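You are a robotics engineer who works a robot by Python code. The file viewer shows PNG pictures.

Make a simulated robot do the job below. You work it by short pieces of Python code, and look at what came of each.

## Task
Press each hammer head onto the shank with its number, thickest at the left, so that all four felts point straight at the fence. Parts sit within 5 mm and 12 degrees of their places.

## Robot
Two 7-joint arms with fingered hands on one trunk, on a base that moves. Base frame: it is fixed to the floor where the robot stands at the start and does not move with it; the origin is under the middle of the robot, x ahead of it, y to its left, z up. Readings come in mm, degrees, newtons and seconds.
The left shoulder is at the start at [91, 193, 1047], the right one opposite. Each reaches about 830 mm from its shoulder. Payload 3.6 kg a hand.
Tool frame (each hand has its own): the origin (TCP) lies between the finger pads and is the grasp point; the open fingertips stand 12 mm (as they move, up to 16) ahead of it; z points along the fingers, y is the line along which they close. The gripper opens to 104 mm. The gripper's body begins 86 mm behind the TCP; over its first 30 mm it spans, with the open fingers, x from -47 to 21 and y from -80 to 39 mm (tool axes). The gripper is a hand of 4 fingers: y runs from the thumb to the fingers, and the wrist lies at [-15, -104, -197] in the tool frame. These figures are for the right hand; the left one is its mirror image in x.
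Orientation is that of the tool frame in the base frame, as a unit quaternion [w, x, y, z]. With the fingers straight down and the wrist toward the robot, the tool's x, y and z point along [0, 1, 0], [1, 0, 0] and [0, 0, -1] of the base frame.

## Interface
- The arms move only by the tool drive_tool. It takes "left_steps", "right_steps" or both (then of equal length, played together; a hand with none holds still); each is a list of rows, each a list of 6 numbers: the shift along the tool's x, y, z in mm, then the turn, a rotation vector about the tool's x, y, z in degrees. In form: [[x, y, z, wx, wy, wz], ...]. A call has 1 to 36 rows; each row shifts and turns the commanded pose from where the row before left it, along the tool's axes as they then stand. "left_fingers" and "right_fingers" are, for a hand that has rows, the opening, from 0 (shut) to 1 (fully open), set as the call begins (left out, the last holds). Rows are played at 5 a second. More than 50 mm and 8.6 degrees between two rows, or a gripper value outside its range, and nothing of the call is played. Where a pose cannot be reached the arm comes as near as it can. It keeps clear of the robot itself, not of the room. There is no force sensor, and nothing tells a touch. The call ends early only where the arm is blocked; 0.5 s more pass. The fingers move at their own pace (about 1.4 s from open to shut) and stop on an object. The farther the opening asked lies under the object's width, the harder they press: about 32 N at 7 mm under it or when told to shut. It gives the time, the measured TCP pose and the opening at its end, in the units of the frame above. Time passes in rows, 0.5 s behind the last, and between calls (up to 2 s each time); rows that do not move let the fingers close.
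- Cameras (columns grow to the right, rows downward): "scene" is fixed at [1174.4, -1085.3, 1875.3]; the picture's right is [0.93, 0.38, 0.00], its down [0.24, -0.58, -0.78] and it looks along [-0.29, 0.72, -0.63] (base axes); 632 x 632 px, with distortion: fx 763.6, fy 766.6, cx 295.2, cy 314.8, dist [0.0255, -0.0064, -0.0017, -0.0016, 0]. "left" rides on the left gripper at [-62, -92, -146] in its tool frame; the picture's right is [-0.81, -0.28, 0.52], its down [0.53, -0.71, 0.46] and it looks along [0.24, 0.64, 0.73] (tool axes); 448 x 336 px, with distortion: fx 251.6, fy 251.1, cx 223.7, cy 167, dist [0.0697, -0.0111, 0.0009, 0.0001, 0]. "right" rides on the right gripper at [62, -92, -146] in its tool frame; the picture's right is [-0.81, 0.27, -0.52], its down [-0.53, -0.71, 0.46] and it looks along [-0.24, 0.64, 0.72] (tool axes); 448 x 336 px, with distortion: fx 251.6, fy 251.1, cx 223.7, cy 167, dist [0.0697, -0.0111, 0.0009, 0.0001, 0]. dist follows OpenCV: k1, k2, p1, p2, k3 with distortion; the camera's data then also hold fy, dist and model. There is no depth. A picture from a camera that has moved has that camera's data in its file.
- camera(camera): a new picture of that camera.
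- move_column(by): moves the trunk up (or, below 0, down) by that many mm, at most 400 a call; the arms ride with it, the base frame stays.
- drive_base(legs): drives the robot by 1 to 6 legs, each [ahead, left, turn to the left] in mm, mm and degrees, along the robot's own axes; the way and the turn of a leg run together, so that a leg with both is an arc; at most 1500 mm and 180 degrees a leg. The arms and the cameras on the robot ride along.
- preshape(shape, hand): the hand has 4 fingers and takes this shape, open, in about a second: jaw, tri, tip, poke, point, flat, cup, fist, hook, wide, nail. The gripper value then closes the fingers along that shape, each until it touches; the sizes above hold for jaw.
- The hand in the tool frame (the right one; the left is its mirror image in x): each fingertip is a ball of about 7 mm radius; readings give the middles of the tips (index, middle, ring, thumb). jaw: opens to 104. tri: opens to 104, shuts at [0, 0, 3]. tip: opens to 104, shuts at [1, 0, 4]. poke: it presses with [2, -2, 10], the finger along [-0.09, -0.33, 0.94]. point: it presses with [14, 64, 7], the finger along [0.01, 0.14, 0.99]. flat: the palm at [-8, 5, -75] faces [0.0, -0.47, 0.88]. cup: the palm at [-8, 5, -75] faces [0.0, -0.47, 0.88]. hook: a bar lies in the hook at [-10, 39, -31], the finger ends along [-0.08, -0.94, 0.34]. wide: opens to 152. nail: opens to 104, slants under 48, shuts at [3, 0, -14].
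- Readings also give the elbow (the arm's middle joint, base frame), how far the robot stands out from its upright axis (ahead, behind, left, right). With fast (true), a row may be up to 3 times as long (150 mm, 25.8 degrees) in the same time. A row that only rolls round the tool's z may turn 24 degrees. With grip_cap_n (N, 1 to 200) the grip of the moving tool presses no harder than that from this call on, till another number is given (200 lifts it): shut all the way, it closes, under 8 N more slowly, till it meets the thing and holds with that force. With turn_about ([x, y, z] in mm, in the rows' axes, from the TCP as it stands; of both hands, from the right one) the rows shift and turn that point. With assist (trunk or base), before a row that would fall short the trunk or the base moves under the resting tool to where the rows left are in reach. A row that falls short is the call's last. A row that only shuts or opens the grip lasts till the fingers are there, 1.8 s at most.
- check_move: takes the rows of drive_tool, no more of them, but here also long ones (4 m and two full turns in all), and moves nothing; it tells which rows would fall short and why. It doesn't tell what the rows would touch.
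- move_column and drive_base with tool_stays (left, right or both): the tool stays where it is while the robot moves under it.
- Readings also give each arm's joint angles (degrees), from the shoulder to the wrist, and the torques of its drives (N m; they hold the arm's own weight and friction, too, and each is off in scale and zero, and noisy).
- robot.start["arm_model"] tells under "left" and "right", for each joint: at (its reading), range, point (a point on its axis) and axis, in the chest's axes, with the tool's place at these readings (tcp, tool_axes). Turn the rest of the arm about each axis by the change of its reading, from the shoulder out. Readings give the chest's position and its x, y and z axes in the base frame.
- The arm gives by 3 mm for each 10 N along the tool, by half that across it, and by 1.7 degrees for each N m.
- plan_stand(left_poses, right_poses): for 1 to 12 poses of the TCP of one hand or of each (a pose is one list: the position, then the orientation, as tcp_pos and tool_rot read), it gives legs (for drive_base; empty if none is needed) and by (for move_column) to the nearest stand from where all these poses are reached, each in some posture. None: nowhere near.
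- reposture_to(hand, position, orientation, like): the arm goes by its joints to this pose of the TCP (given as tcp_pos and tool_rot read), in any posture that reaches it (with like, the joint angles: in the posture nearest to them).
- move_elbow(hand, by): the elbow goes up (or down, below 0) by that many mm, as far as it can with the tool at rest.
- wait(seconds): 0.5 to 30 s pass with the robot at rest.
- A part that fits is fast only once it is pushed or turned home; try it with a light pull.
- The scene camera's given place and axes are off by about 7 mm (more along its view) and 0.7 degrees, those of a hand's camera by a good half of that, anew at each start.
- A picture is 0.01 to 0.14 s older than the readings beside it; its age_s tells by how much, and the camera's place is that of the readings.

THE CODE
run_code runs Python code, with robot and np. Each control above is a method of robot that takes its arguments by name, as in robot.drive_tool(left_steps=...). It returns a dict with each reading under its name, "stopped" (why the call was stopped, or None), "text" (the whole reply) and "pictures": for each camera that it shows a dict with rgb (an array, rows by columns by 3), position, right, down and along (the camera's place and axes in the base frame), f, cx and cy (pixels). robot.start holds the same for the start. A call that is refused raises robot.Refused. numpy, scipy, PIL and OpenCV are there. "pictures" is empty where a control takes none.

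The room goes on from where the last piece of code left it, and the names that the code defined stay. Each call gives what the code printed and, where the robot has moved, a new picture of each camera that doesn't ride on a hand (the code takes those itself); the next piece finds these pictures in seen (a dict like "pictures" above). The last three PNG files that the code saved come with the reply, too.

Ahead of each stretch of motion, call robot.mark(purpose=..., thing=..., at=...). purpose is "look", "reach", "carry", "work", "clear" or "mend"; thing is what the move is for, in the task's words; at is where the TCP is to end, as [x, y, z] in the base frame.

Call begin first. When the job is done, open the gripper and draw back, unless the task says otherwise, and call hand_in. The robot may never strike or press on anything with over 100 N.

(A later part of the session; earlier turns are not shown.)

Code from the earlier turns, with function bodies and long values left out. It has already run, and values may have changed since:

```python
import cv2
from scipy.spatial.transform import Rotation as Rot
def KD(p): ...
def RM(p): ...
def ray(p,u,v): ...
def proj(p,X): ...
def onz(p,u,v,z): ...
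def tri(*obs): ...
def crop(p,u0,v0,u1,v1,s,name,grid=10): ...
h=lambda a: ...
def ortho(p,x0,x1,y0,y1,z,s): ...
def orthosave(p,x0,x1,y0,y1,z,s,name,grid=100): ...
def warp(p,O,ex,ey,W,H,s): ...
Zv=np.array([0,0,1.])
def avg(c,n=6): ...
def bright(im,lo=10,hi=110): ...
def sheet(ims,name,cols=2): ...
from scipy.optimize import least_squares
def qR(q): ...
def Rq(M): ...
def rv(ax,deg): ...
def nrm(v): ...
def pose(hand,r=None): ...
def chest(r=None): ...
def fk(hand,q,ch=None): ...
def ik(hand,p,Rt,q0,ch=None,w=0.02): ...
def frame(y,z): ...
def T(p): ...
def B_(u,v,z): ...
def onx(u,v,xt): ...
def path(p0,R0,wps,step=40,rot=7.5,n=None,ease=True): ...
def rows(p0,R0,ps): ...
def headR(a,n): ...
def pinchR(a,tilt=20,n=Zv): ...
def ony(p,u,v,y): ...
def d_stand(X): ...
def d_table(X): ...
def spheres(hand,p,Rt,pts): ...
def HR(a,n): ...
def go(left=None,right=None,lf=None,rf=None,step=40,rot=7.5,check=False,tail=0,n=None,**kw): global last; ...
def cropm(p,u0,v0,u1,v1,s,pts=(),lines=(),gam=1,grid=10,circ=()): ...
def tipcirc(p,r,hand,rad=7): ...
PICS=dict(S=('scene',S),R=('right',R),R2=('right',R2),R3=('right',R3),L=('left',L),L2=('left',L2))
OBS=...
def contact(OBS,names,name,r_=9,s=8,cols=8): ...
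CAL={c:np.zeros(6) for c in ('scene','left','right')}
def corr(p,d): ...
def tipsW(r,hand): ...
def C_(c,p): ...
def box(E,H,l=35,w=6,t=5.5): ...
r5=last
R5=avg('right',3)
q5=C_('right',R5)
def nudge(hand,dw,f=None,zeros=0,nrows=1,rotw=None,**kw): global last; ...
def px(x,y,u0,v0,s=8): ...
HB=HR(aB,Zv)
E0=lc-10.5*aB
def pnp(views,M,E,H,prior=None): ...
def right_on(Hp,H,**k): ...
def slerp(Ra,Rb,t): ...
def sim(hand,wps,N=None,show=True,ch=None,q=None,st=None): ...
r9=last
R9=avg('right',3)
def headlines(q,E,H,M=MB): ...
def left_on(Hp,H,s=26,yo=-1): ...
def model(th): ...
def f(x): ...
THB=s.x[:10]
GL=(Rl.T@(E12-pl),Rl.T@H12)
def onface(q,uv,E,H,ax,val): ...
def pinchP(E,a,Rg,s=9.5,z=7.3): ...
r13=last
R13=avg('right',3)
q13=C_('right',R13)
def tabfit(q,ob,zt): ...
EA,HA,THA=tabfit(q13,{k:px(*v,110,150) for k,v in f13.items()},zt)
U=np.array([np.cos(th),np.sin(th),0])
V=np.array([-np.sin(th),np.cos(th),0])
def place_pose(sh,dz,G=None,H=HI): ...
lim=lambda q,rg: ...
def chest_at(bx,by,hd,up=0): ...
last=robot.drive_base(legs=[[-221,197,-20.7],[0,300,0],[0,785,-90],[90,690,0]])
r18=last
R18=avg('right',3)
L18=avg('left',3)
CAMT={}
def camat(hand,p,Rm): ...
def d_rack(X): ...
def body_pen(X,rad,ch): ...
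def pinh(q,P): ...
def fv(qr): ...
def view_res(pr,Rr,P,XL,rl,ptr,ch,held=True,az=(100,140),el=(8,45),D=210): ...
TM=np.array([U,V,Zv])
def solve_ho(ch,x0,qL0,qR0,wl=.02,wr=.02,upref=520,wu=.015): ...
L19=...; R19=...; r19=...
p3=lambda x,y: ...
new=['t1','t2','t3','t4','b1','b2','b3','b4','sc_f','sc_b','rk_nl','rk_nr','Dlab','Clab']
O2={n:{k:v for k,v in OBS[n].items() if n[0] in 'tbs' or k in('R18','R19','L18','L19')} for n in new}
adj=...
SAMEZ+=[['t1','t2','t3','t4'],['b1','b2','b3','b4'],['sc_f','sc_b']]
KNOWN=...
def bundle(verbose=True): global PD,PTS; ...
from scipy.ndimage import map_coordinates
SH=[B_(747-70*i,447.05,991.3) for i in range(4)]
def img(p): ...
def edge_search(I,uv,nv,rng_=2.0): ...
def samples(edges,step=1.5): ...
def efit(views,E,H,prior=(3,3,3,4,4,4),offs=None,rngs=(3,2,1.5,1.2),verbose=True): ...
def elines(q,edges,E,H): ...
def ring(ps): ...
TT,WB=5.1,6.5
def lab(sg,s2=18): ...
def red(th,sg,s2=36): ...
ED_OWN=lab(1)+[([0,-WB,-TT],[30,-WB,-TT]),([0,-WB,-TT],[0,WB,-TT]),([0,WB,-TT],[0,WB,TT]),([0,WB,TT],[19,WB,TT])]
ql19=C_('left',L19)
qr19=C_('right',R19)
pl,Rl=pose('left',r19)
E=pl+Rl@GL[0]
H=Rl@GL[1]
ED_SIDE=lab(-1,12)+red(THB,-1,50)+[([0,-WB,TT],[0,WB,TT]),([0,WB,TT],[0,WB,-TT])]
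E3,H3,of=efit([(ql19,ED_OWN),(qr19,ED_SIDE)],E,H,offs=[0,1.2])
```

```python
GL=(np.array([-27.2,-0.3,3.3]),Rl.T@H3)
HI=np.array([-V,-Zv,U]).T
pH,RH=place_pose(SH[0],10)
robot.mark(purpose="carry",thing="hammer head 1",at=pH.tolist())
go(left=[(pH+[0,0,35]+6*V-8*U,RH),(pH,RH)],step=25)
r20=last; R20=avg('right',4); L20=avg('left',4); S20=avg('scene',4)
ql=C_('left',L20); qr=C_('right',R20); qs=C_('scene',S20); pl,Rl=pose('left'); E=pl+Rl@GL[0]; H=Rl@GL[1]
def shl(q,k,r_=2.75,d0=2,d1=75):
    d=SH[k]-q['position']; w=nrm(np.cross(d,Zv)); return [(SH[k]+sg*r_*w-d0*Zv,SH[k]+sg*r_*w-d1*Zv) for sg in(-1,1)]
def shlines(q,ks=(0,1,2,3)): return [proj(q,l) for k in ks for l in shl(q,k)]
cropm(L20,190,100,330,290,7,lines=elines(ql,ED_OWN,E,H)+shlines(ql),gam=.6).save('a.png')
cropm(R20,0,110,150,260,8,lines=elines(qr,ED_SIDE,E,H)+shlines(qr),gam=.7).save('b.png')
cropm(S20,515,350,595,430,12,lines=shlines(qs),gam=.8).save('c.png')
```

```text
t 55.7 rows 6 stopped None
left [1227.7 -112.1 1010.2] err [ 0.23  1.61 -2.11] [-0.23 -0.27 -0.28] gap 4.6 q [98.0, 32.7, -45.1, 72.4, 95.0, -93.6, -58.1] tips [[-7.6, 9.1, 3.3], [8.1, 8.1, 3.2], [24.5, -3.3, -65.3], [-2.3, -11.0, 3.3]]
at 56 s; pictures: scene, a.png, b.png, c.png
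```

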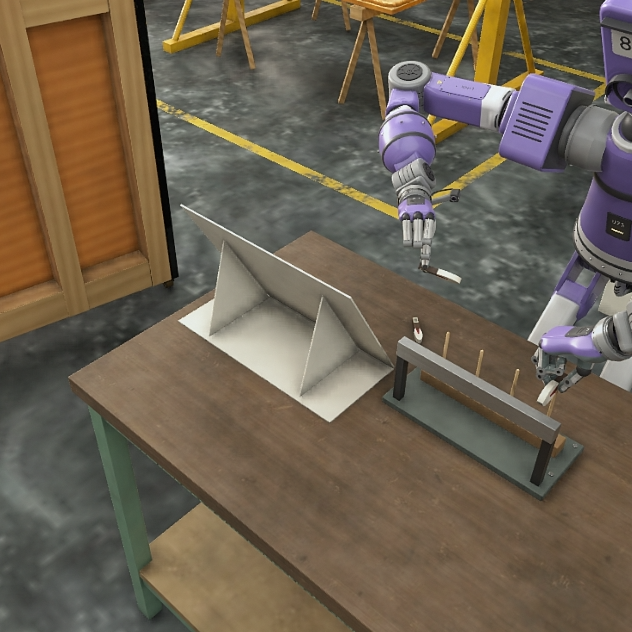

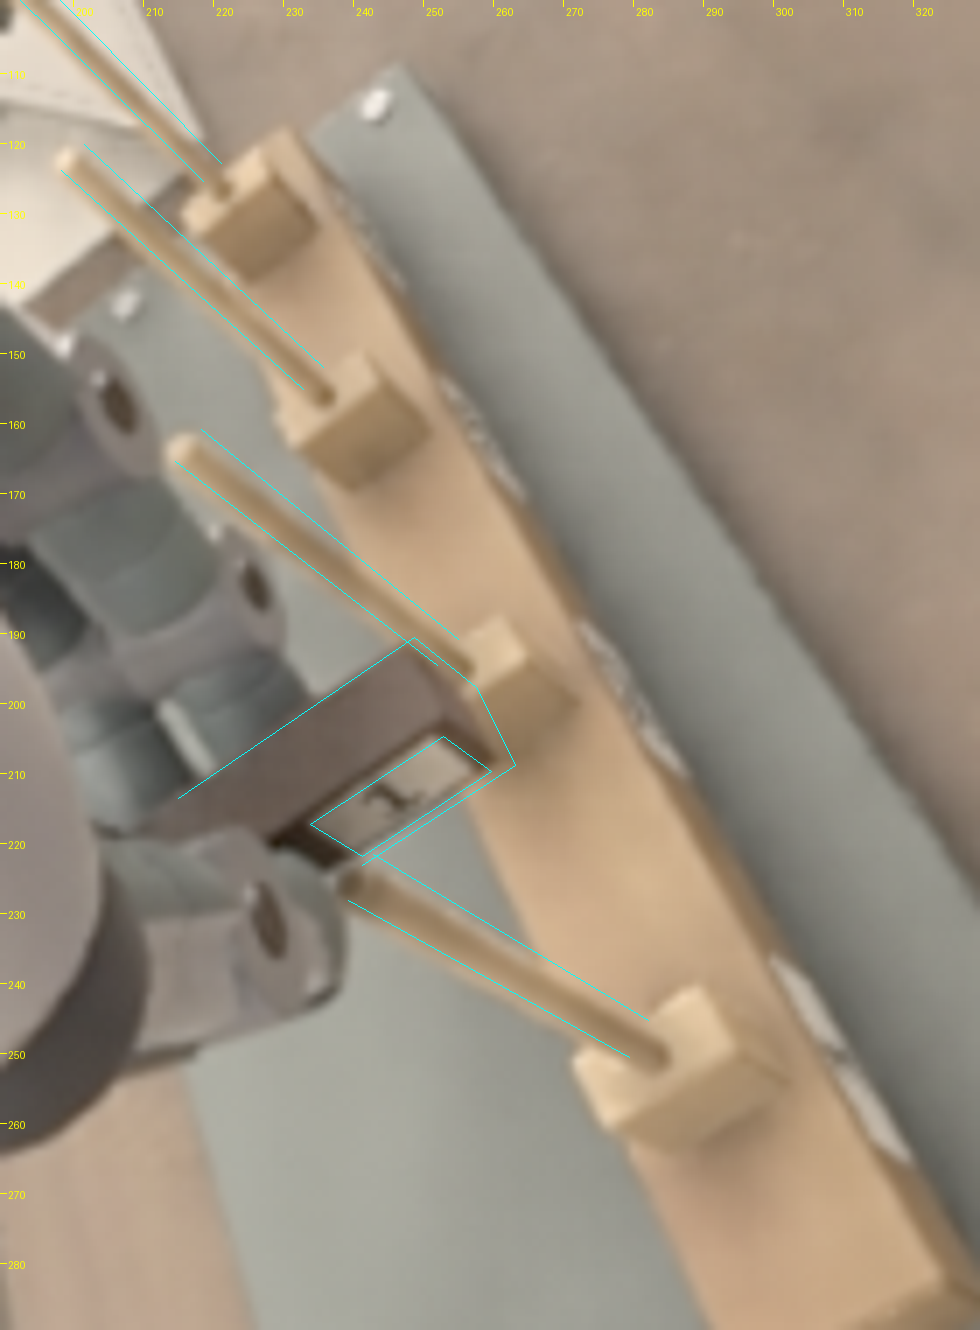

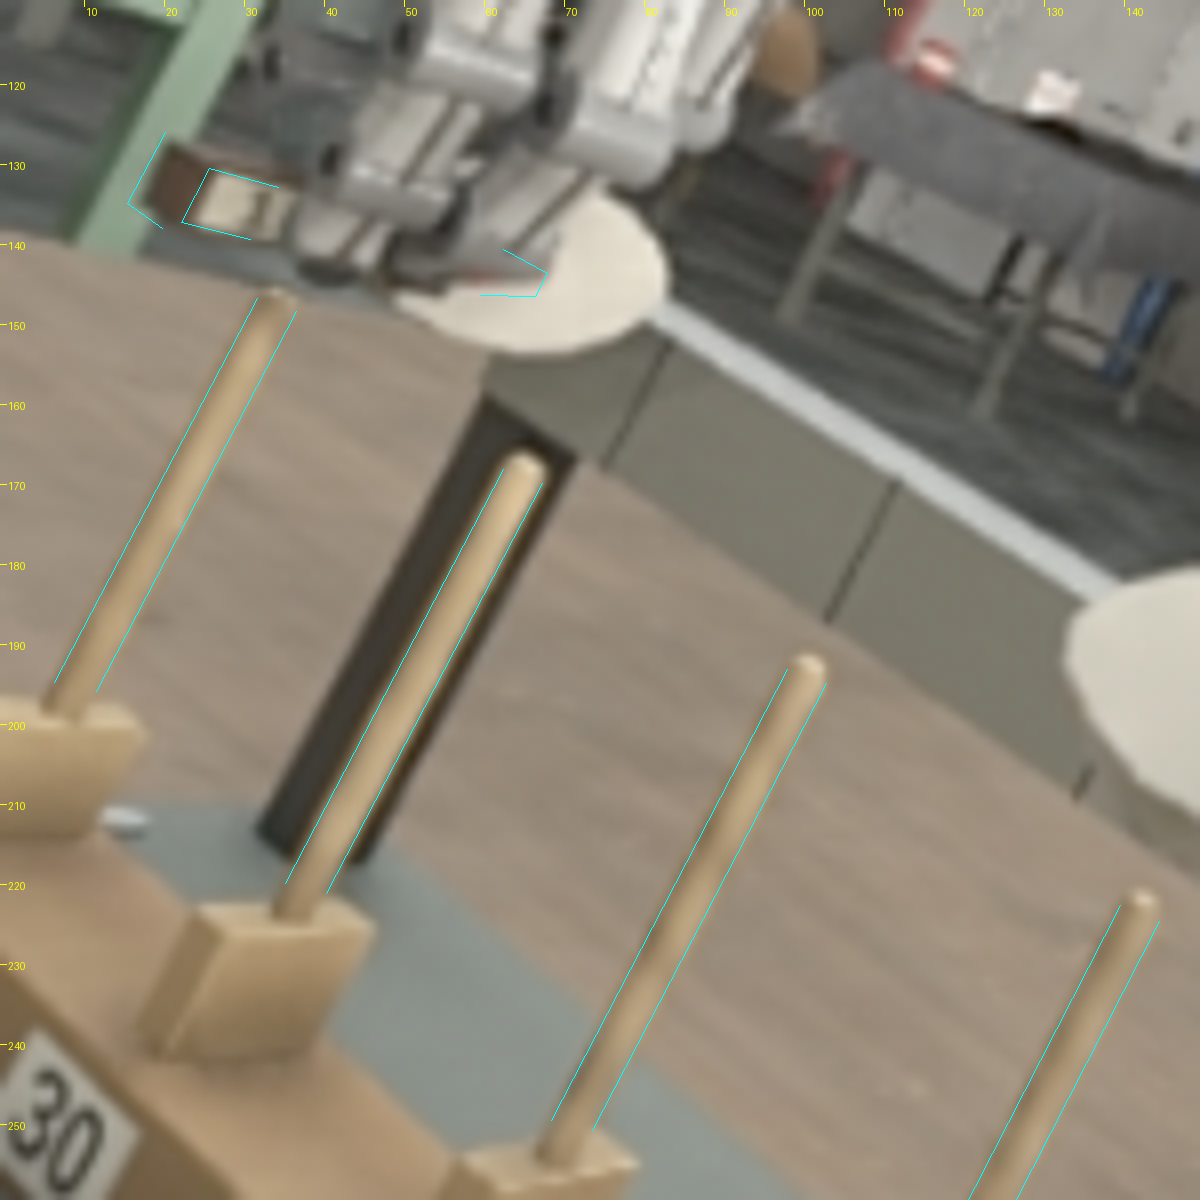

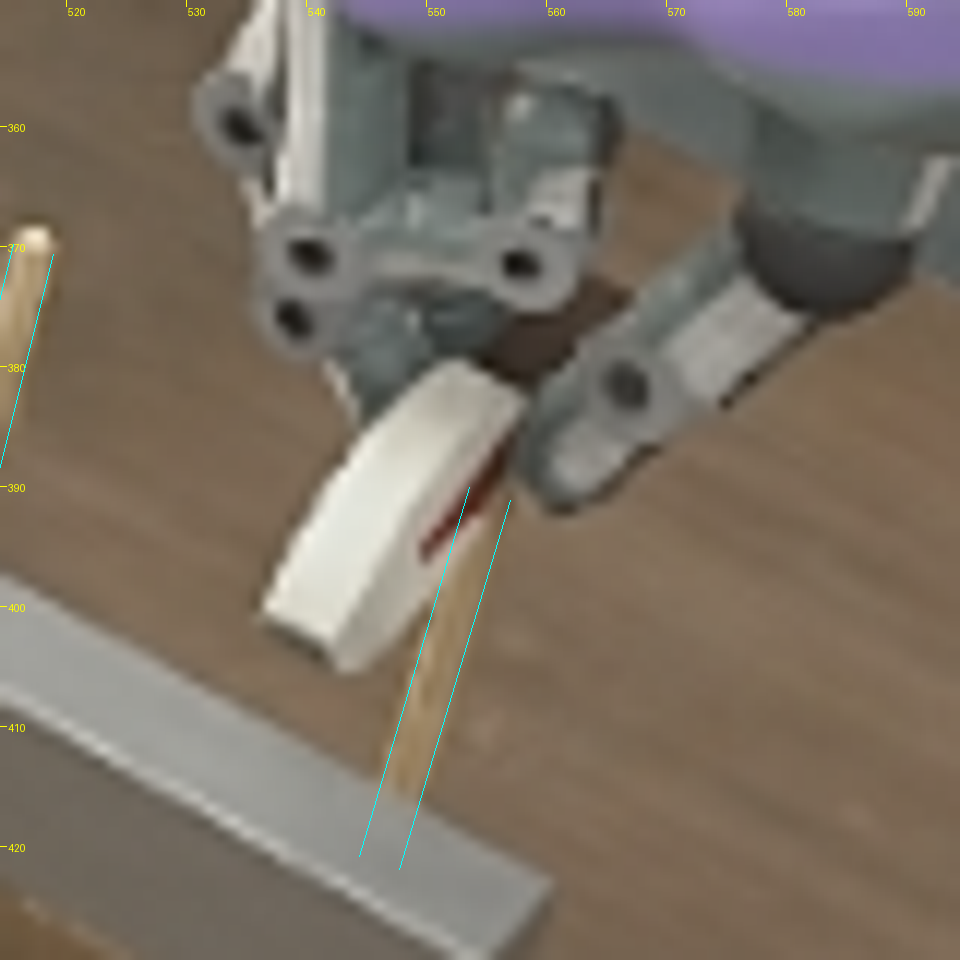

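```python
def chroma(p):
    a=p.get('f32',p['rgb']).astype(float)+8; s_=a.sum(2,keepdims=True); return a/s_*4
def camfit(q,segs,pts=(),r_=2.7,verbose=True):
    """segs: [(k,d0,d1)] visible stretches of shanks; pts: [(X,uv,sd)]"""
    I=chroma(q); x=np.zeros(6); pr=np.array([1.2,1.2,1.2,.1,.1,.1])
    X=[];
    for k,d0,d1 in segs:
        X.append(samples(shl(q,k,r_,d0,d1),2.5)[0])
    X=np.vstack(X)
    for rg in(2.5,1.8,1.3):
        c=corr(q,x); uv=proj(c,X); d=proj(c,X+.2*Zv)-uv; d/=np.linalg.norm(d,axis=1)[:,None]; n=np.c_[-d[:,1],d[:,0]]
        off,g,ok=edge_search(I,uv,n,rg); m=uv+off[:,None]*n; w=np.clip(g/.03,0,1)*ok
        def f(x):
            c=corr(q,x); return np.concatenate([((proj(c,X)-m)*n).sum(1)*w/.7,x/pr]+[(proj(c,P_)[0]-uv_)/sd for P_,uv_,sd in pts])
        s=least_squares(f,x,loss='soft_l1',f_scale=.8); x=s.x
    c=corr(q,x)
    if verbose: print('cam',x,'rms %.2f'%(np.sqrt((s.fun[:len(X)]**2).mean())*.7),[(proj(c,P_)[0]-uv_).round(1).tolist() for P_,uv_,sd in pts])
    return c
def report(E,H,k):
    m=E+H@[22,WB,0]; print('bore mouth - shank top (u,v,z):',TM@(m-SH[k]),' turn needed (about u,v,z):',TM@np.degrees(Rot.from_matrix(HI@H.T).as_rotvec())); return m-SH[k]
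cl=camfit(ql,[(0,3,45),(1,3,55),(2,3,55)],[(PTS['sc_f'],px(376,104,190,100,7),.4),(PTS['sc_b'],px(125,304,190,100,7),.4),(SH[1],px(180,452,190,100,7),.5),(SH[2],px(66,160,190,100,7),.5)])
cr=camfit(qr,[(0,3,72),(2,3,72),(3,3,72)],[(SH[0],px(278,294,0,110),.5),(SH[1],px(526,461,0,110),.5),(SH[2],px(810,663,0,110),.5),(SH[3],px(1143,899,0,110),.5)])
ED_SIDE=lab(-1,12)+[([0,-WB,TT],[0,WB,TT]),([0,-WB,TT],[0,-WB,-TT])]
E2,H2,of=efit([(cl,ED_OWN),(cr,ED_SIDE)],E,H,prior=(3,3,3,2,2,2)); d=report(E2,H2,0)
sheet([cropm(L20,205,180,285,250,11,lines=elines(cl,ED_OWN,E2,H2)+shlines(cl),pts=proj(cl,[SH[0],E2+H2@[22,WB,0]]),gam=.6),cropm(R20,5,115,85,185,11,lines=elines(cr,ED_SIDE+red(THB,-1,50),E2,H2)+shlines(cr),pts=proj(cr,[SH[0],E2+H2@[22,WB,0]]),gam=.7)],'a.png')
print('in hand', (RM(ql).T@RM(cl)@(E2-cl['position'])+ql['position']-pl)@Rl)
```

```text
cam [ 0.17 -1.74 -0.33 -0.    0.01  0.01] rms 0.15 [[-0.0, 0.2], [-0.2, 0.3], [-0.2, -0.1], [-0.3, 0.2]]
cam [ 0.02  0.21  0.64 -0.02  0.01  0.05] rms 0.14 [[0.1, -0.0], [0.0, 0.4], [0.1, -0.0], [0.3, 0.1]]
rms 0.22 shift [ 0.38 -0.92 -1.55] rot [-1.68 -2.14 -2.45] sd [0.26 0.11 0.33] [0.99 0.96 0.75] offs [ 0.  0. -0. -0. -0.  0.]
bore mouth - shank top (u,v,z): [-2.01  0.91  8.7 ]  turn needed (about u,v,z): [ 2.57 -1.35 -1.85]
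in hand [-25.58   1.1    4.36]
at 56 s; pictures: a.png
```

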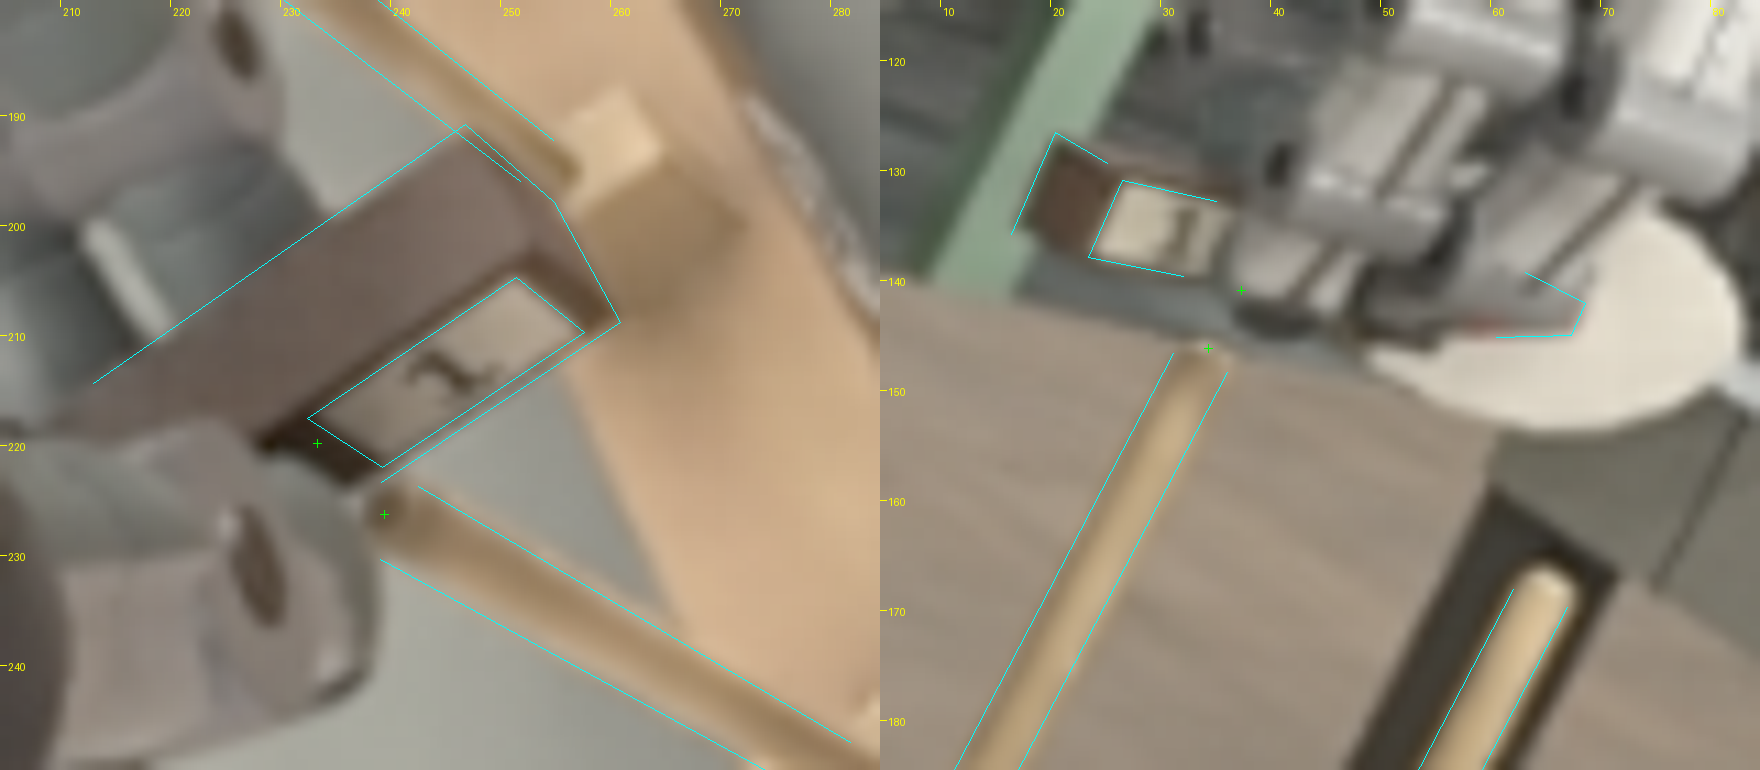

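```python
def felt_outline(q,E,H,top=TT):
    s_=.25; a=np.arange(30,92,s_); b=np.arange(-22,22.01,s_)
    X=E+a[:,None,None]*H[:,0]+b[None,:,None]*H[:,1]+top*H[:,2]
    uv=proj(q,X.reshape(-1,3)).reshape(len(a),len(b),2).astype(np.float32)
    I=cv2.remap(q['f32'].astype(np.float32),uv[...,0],uv[...,1],cv2.INTER_CUBIC).mean(2)
    hi=np.percentile(I,90); lo=np.percentile(I,25); thr=(hi+lo)/2
    c=np.array([56.,0]); pts=[]
    for ang in np.radians(np.r_[0,12,25,40,57,75,95,115,132]):
        d=np.array([np.cos(ang),-np.sin(ang)]); t=np.arange(32,3,-.1); P_=c+t[:,None]*d
        v=map_coordinates(I,[(P_[:,0]-30)/s_,(P_[:,1]+22)/s_],order=1,cval=lo); pts.append(P_[np.argmax(v>thr)])
    return np.abs(np.array(pts))
FB=felt_outline(q5,E0+[0,0,.5],HB); FA=felt_outline(q13,EA,HA); print(FB,FA)
def felt(F,sg,side,i0=0,i1=8): return [([F[i,0],side*F[i,1],sg*TT],[F[i+1,0],side*F[i+1,1],sg*TT]) for i in range(i0,i1)]
cs=camfit(qs,[(0,22,55),(1,3,50),(2,3,50),(3,3,50)],[(SH[1],OBS['t2']['S'],.4),(SH[2],OBS['t3']['S'],.4),(SH[3],OBS['t4']['S'],.4)])
ES=ED_SIDE+felt(FB,-1,1,0,8)+felt(FB,-1,-1,0,3)
EC=felt(FB,-1,-1,0,8)+felt(FB,1,1,1,4)+red(THB,1,44)[1:]
E2,H2,of=efit([(cl,ED_OWN),(cr,ES),(cs,EC)],E,H,prior=(3,3,3,3,3,3),offs=[0,0,.5]); d=report(E2,H2,0)
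sheet([cropm(S20,520,360,590,420,12,lines=elines(cs,EC,E2+of[2],H2)+shlines(cs),gam=.8),cropm(R20,10,115,90,175,12,lines=elines(cr,ES,E2,H2)+shlines(cr),gam=.7)],'a.png')
```

```text
[[83.5   0.  ]
 [80.84  5.28]
 [76.75  9.68]
 [71.32 12.86]
 [65.69 14.93]
 [60.32 16.13]
 [54.64 15.54]
 [49.03 14.95]
 [43.62 13.75]] [[80.1   0.  ]
 [77.71  4.62]
 [73.58  8.2 ]
 [68.87 10.8 ]
 [64.06 12.41]
 [59.57 13.33]
 [54.84 13.25]
 [50.   12.87]
 [45.16 12.04]]
cam [-0.05 -0.   -0.89 -0.01 -0.   -0.03] rms 0.35 [[-0.0, 0.0], [0.0, 0.0], [-0.1, -0.2]]
rms 0.24 shift [ 0.4  -0.7  -1.63] rot [-0.12 -1.67 -2.44] sd [0.14 0.1  0.14] [0.41 0.77 0.36] offs [ 0.    0.   -0.   -0.   -0.    0.    1.08 -0.07 -0.03]
bore mouth - shank top (u,v,z): [-1.92  0.89  8.48]  turn needed (about u,v,z): [ 2.55  0.21 -1.38]
at 56 s; pictures: a.png
```

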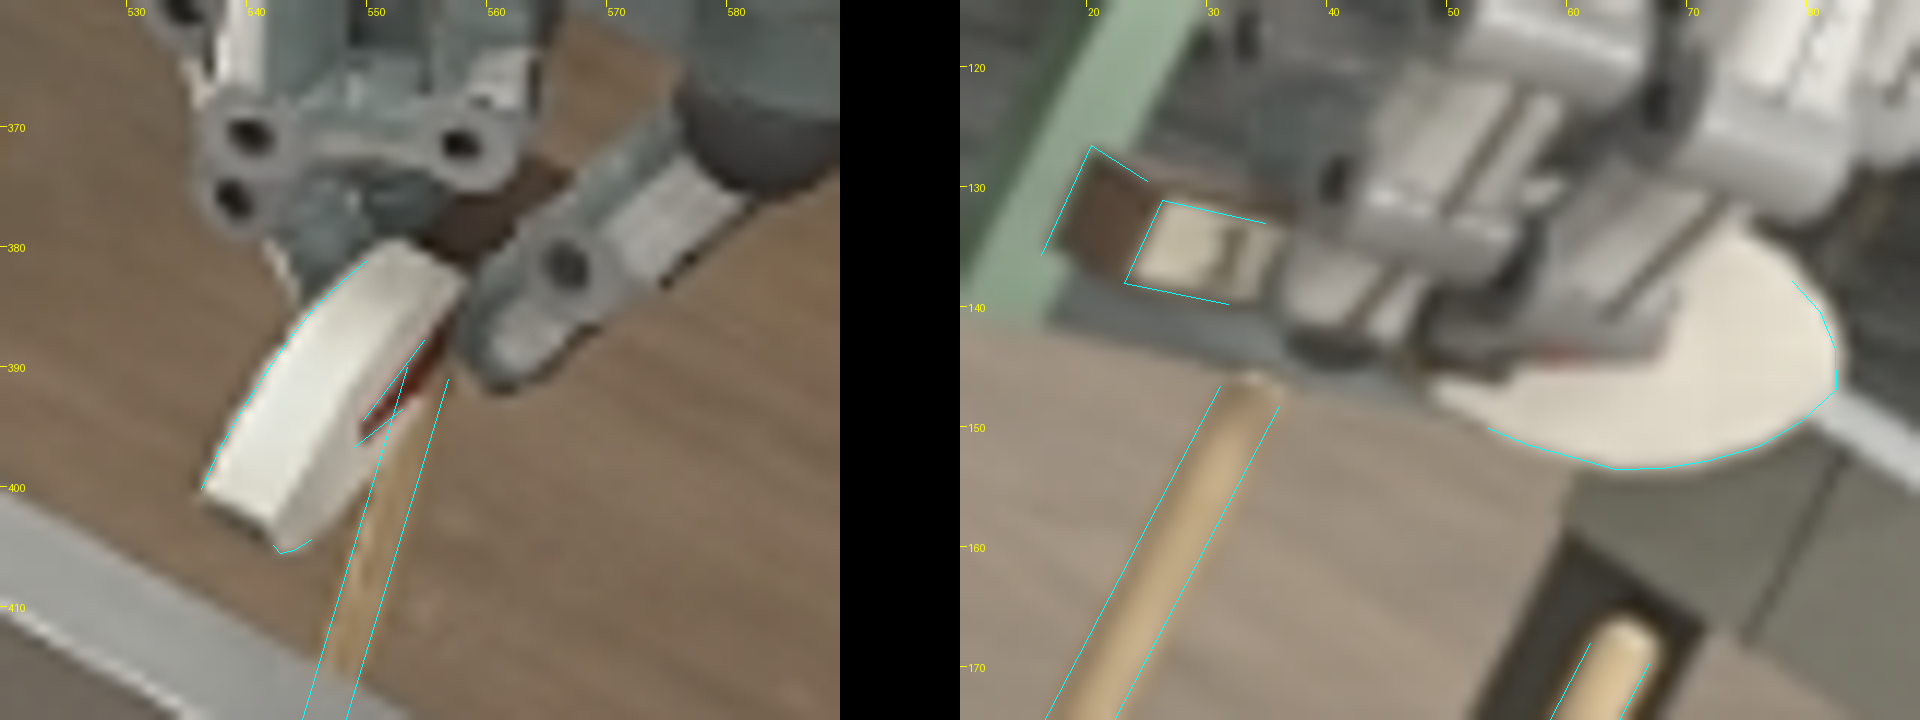

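```python
def headmove(dT,rotT,mouth,nrows=2,zeros=0,hand='left',**kw):
    p,Rm=pose(hand); Rw=Rot.from_rotvec(np.radians(TM.T@np.array(rotT,float))).as_matrix()
    dw=TM.T@np.array(dT,float)+(Rw-np.eye(3))@(p-mouth)
    return nudge(hand,dw,rotw=TM.T@np.array(rotT,float),nrows=nrows,zeros=zeros,**kw)
def track(q,qold,uv,X=None):
    """follow a picked point from an older picture of the same camera by template matching"""
    g=lambda p:p['f32'].astype(np.float32)
    c=np.array(uv,float) if X is None else np.array(uv)+proj(q,X)[0]-proj(qold,X)[0]
    t=cv2.getRectSubPix(g(qold),(9,9),tuple(map(float,uv))); w=cv2.getRectSubPix(g(q),(17,17),tuple(map(float,c)))
    m=cv2.matchTemplate(cv2.resize(w,None,fx=4,fy=4,interpolation=cv2.INTER_CUBIC),cv2.resize(t,None,fx=4,fy=4,interpolation=cv2.INTER_CUBIC),cv2.TM_CCOEFF_NORMED)
    j,i=np.unravel_index(m.argmax(),m.shape); return c+(np.array([i,j])-16)/4,m.max()
def anchors(q,old,Xs,sd=.5,thr=.85):
    o=[]
    for X in Xs:
        uv,sc=track(q,old,proj(old,X)[0],X)
        if sc>thr: o.append((X,uv,sd))
    return o
def measure(k,E,H,F,TH,segL,segR,XL,XR,tag='a.png',useR=True):
    global cl,cr,cs
    Lp=avg('left',4);Rp=avg('right',4);Sp=avg('scene',4); ql=C_('left',Lp); qr=C_('right',Rp)
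    cl=camfit(ql,segL,anchors(ql,cl,XL))
    if useR: cr=camfit(qr,segR,anchors(qr,cr,XR))
    cs=dict(cs,rgb=Sp['rgb'],f32=Sp['f32'])
    ES=ED_SIDE+felt(F,-1,1,0,8)+felt(F,-1,-1,0,3); EC=felt(F,-1,-1,0,8)+felt(F,1,1,1,4)+red(TH,1,44)[1:]
    vs=[(cl,ED_OWN),(cs,EC)]+([(cr,ES)] if useR else [])
    E2,H2,of=efit(vs,E,H,prior=(2,2,2,2,2,2),offs=[0,.5,0][:len(vs)]); d=report(E2,H2,k)
    ims=[]
    for (q,ed),o,(w,hh,s_) in zip(vs,of,[(80,66,9),(60,50,12),(90,75,8)]):
        u,v=proj(q,E2+H2@[22 if q is cl else 40,8,0])[0]; u0,v0=max(0,int(u-w/2)),max(0,int(v-hh/2))
        ims.append(cropm(q,u0,v0,u0+w,v0+hh,s_,lines=elines(q,ed,E2+o,H2)+shlines(q,[k]),pts=proj(q,[SH[k],E2+H2@[22,WB,0]]),gam=.7))
        ims.append(cropm(q,u0,v0,u0+w,v0+hh,s_,gam=.7))
    sheet(ims,tag)
    return E2,H2,d
def moved(E,H,dT,rotT):
    Rw=Rot.from_rotvec(np.radians(TM.T@np.array(rotT,float))).as_matrix(); m=E+H@[22,WB,0]; return m+TM.T@np.array(dT,float)+Rw@(E-m),Rw@H
dT=[1.7,-0.9,-5.8]; rT=[2.5,0.2,-1.2]
robot.mark(purpose="carry",thing="hammer head 1",at=(pose('left')[0]+TM.T@dT).tolist())
headmove(dT,rT,E2+H2@[22,WB,0],zeros=1)
SEGL=[(0,8,45),(1,3,55),(2,3,55)]; SEGR=[(0,5,72),(2,3,72),(3,3,72)]; XL=[PTS['sc_f'],PTS['sc_b'],SH[1],SH[2]]; XR=[SH[1],SH[2],SH[3]]
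E2,H2,d=measure(0,*moved(E2,H2,dT,rT),FB,THB,SEGL,SEGR,XL,XR)
```

```text
t 56.6 stopped None left [1227.9, -113.5, 1004.2] gap 4.6 tips [[-7.6, 9.1, 3.3], [8.1, 8.1, 3.2], [24.5, -3.3, -65.3], [-2.3, -11.0, 3.3]] tq [15.91, 0.88, 6.17, 2.65, 0.26, 0.38, 0.31]
cam [ 0.13 -2.03  0.43  0.02 -0.01 -0.04] rms 0.23 [[0.0, -0.1]]
cam [-0.01  0.17  0.56 -0.01  0.01  0.03] rms 0.18 [[0.2, -0.1], [0.0, 0.2], [-0.2, -0.0]]
rms 0.23 shift [-0.62  0.26 -0.09] rot [-1.12 -0.24  0.58] sd [0.13 0.1  0.13] [0.39 0.71 0.35] offs [ 0.    0.   -0.    0.65 -0.2  -0.16 -0.   -0.    0.  ]
bore mouth - shank top (u,v,z): [-0.44  0.68  2.43]  turn needed (about u,v,z): [-0.53 -1.11 -0.42]
at 57 s; pictures: scene, a.png
```

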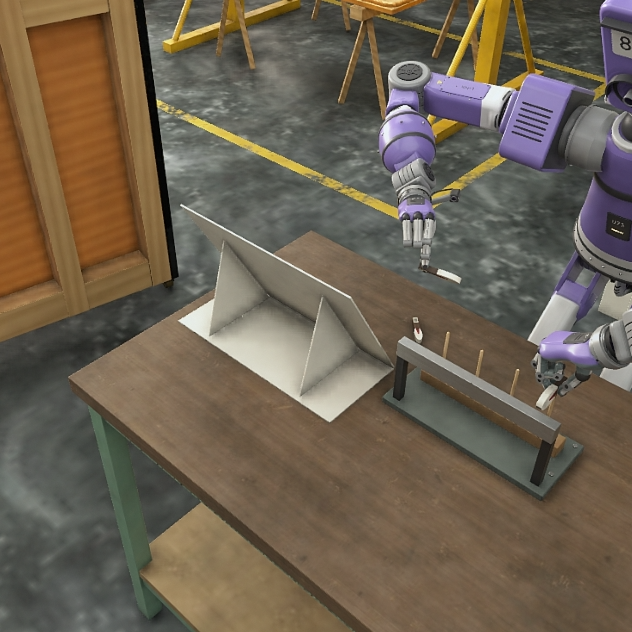

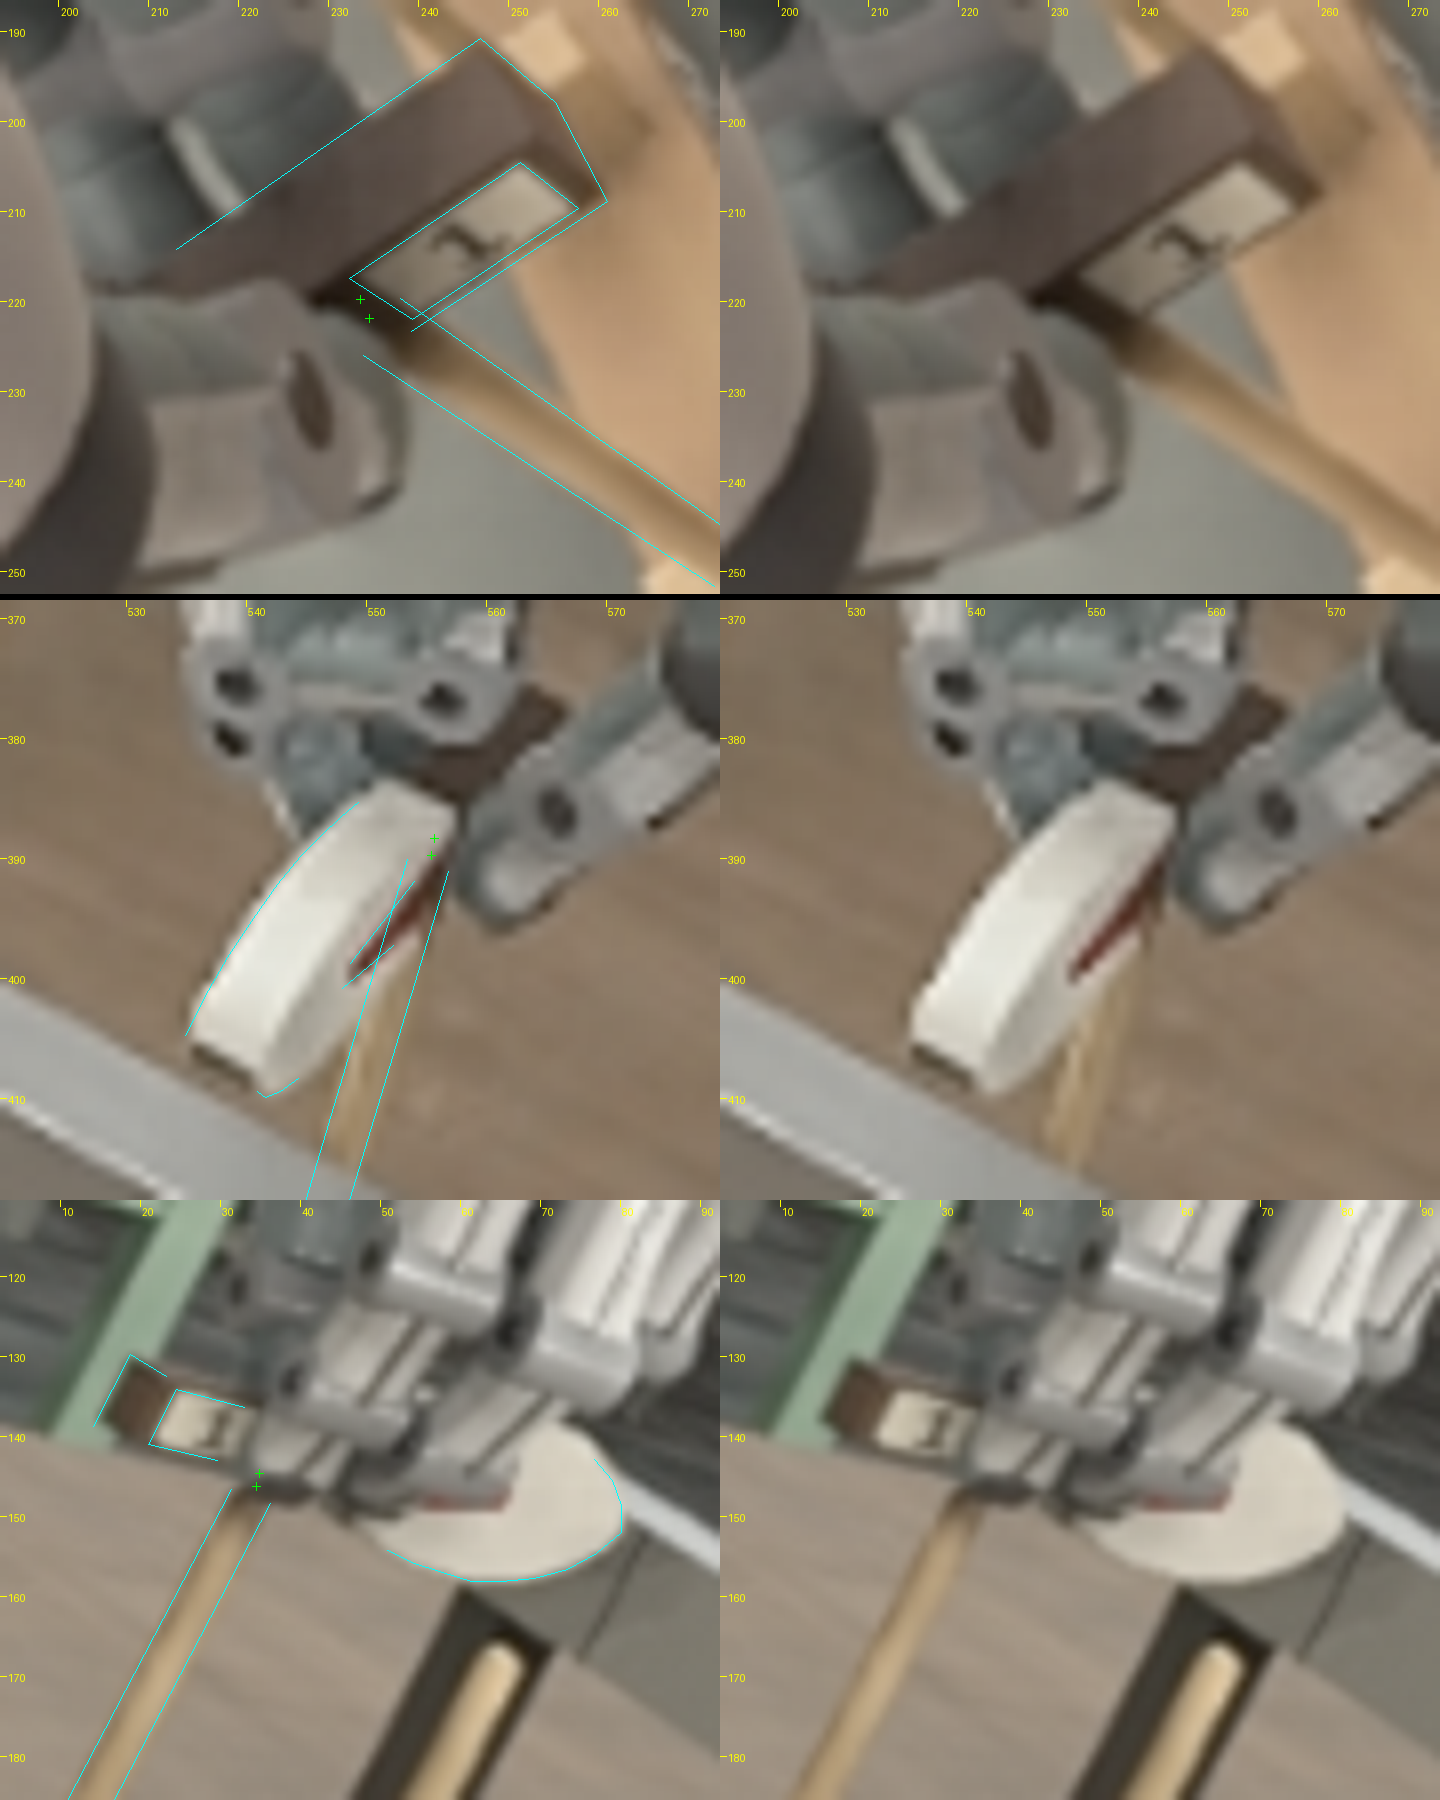

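```python
def steps(lst,hand='left',**kw):
    global last
    p,Rm=pose(hand); rw=[[float(x) for x in np.r_[Rm.T@(TM.T@np.array(d,float)),0,0,0]] for d in lst]
    last=robot.drive_tool(**{hand+'_steps':rw},**kw)
    print('t',last['time'],'stopped',last['stopped'],T(last[hand+'_tcp_pos']),'moved',TM@(np.array(last[hand+'_tcp_pos'])-p),'gap',last[hand+'_finger_gap'],'tips',last[hand+'_fingertips'],'tq',last[hand+'_joint torques'])
robot.mark(purpose="work",thing="hammer head 1",at=(pose('left')[0]+[0,0,-12]).tolist())
steps([[.4,-.8,-.5],[0,0,-1.5],[0,0,-2],[0,0,-2.5]])
E2,H2,d=measure(0,*moved(E2,H2,[.4,-.8,-5],[0,0,0]),FB,THB,[(0,12,45),(1,3,45),(2,3,55)],[(0,10,72),(2,3,72),(3,3,72)],XL,XR)
```

```text
t 57.7 stopped None [ 746.99  440.68 1000.1 ] moved [ 0.55 -1.72 -4.1 ] gap 4.8 tips [[-7.6, 9.1, 3.3], [8.8, 7.8, 3.3], [24.5, -3.3, -65.3], [1.2, -10.8, 2.1]] tq [14.04, 0.86, 5.0, 2.16, -0.01, 0.06, 0.17]
cam [ 0.43  0.15  0.31 -0.05 -0.   -0.02] rms 0.24 [[0.0, 0.1], [0.3, -0.1], [0.5, -1.4]]
cam [ 0.11 -0.08  0.67  0.01  0.01  0.02] rms 0.14 [[-0.0, -0.1], [0.1, -0.0], [-0.1, 0.0]]
rms 0.29 shift [ 1.97 -1.65 -0.43] rot [0.85 0.88 3.01] sd [0.14 0.11 0.15] [0.45 0.81 0.36] offs [ 0.    0.   -0.    0.65 -0.26 -0.21 -0.   -0.    0.  ]
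bore mouth - shank top (u,v,z): [-0.32 -1.77 -0.92]  turn needed (about u,v,z): [-3.53 -0.28  0.49]
at 58 s; pictures: scene, a.png
```

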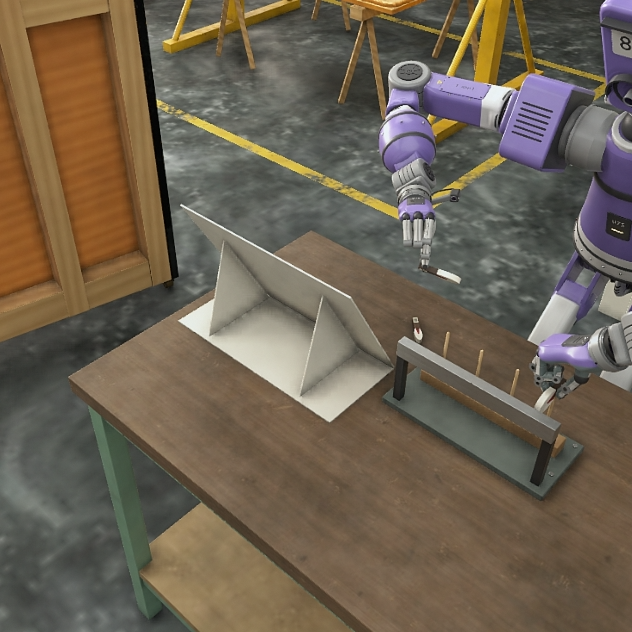

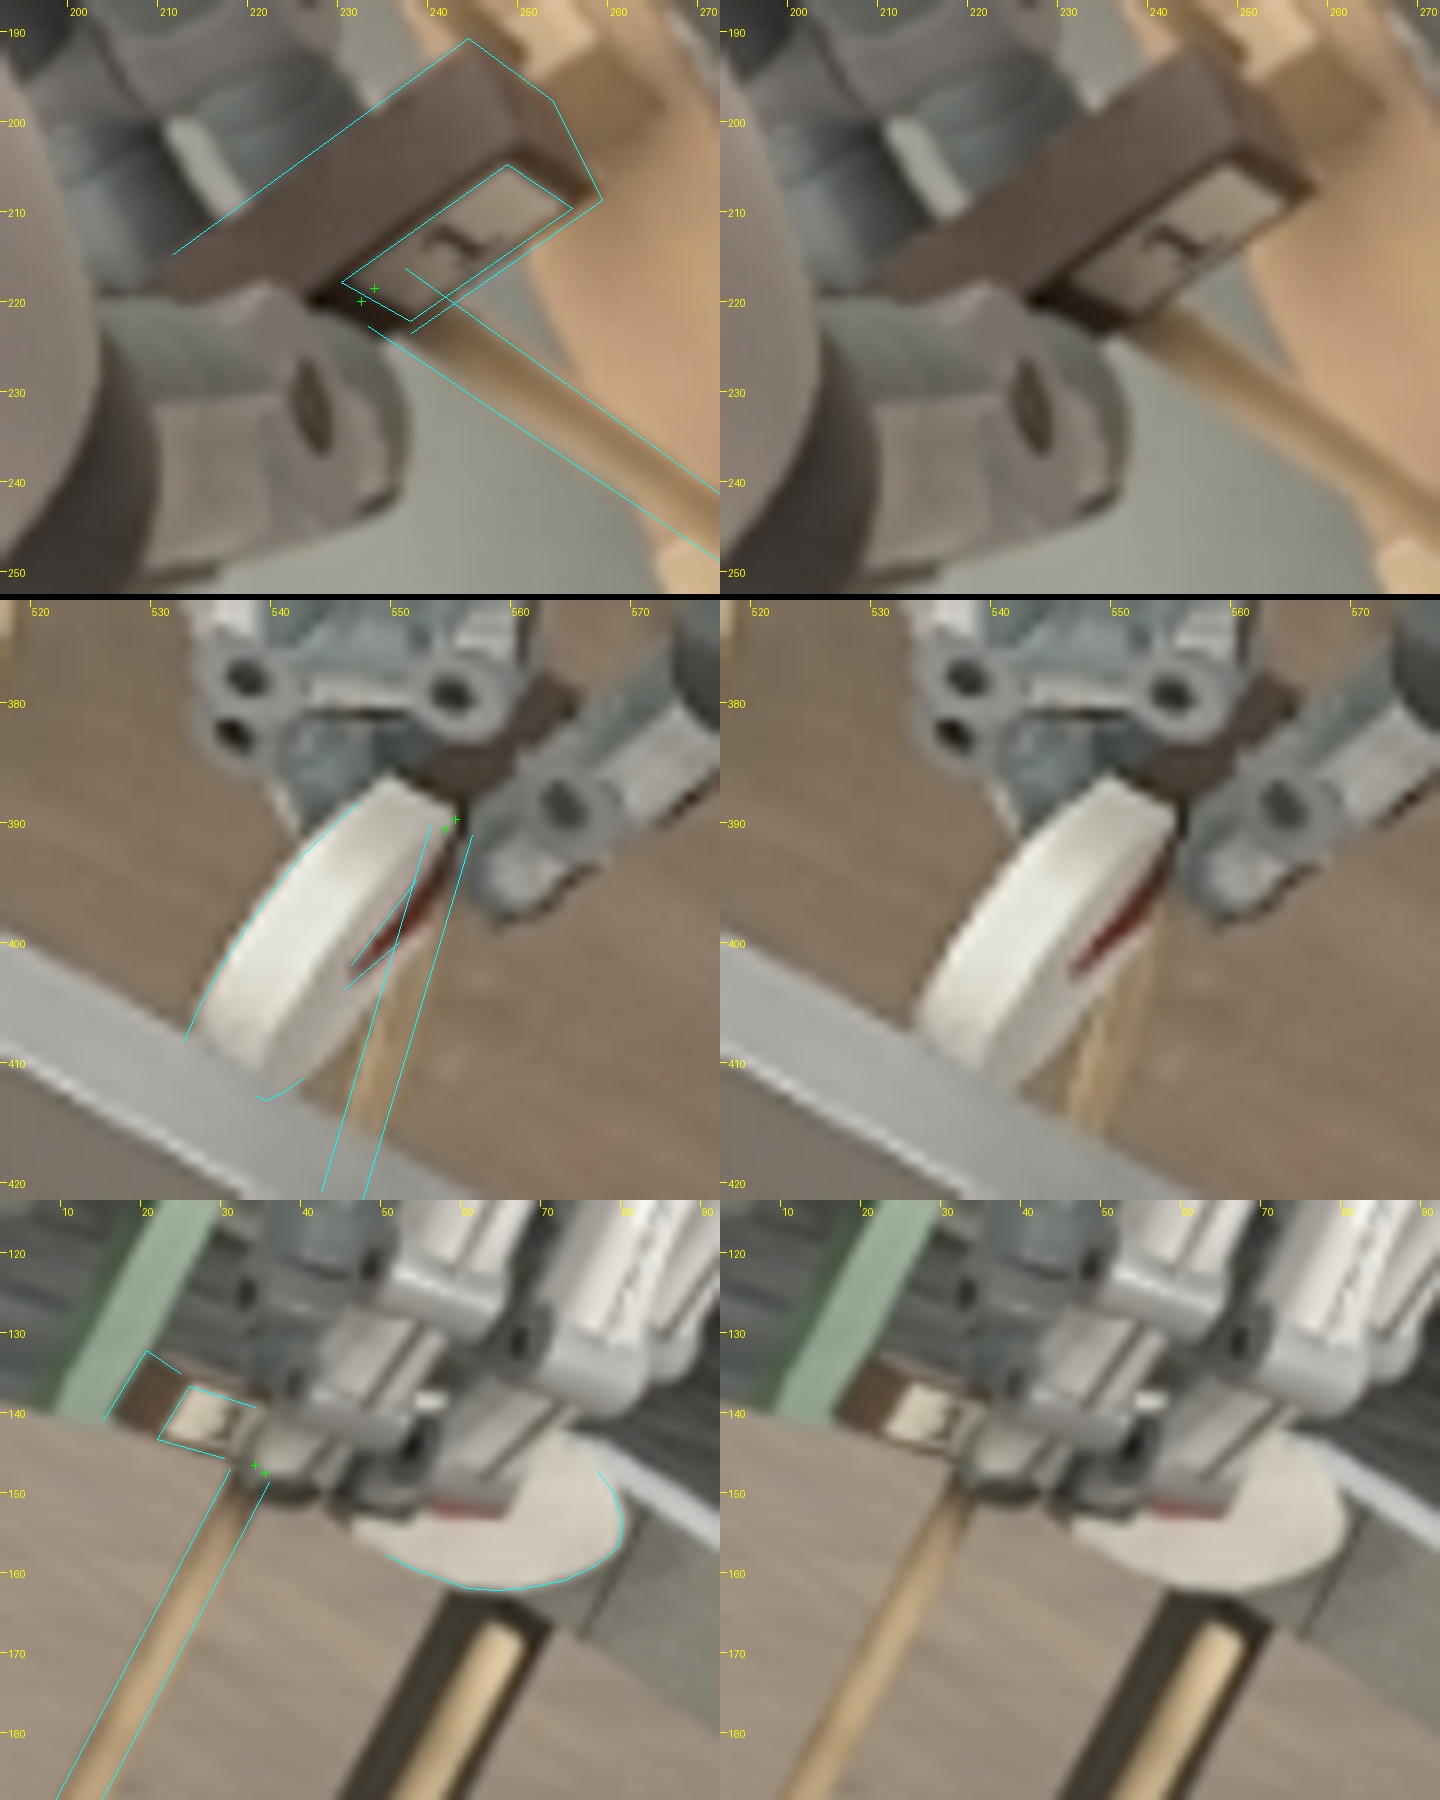

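```python
steps([[.15,.8,0],[.15,.8,0],[0,0,0]])
E2,H2,d=measure(0,*moved(E2,H2,[.2,1.2,-1],[0,0,0]),FB,THB,[(0,12,45),(1,3,45),(2,3,55)],[(0,10,72),(2,3,72),(3,3,72)],XL,XR)
```

```text
t 58.3 stopped None [746.55 441.58 999.7 ] moved [-0.45  0.9  -0.4 ] gap 4.8 tips [[-7.6, 9.1, 3.3], [8.8, 7.8, 3.3], [24.5, -3.3, -65.3], [0.8, -10.7, 3.1]] tq [14.77, 1.31, 5.42, 2.12, 0.18, 0.16, 0.19]
cam [ 0.25 -0.47  0.89 -0.03 -0.01 -0.07] rms 0.31 [[0.3, 0.0], [-0.1, 0.0], [-2.0, 0.6], [0.0, 0.1]]
cam [ 0.15 -0.09  0.42  0.    0.01  0.01] rms 0.18 [[0.1, 0.1], [-0.1, -0.1], [-0.0, -0.0]]
rms 0.26 shift [-0.69  0.02 -0.35] rot [-0.66  0.61 -2.12] sd [0.13 0.1  0.15] [0.39 0.71 0.34] offs [-0.    0.   -0.    0.97 -0.09 -0.05  0.    0.    0.  ]
bore mouth - shank top (u,v,z): [-0.54 -0.12 -1.91]  turn needed (about u,v,z): [-1.42 -0.97  1.07]
at 58 s; pictures: scene, a.png
```

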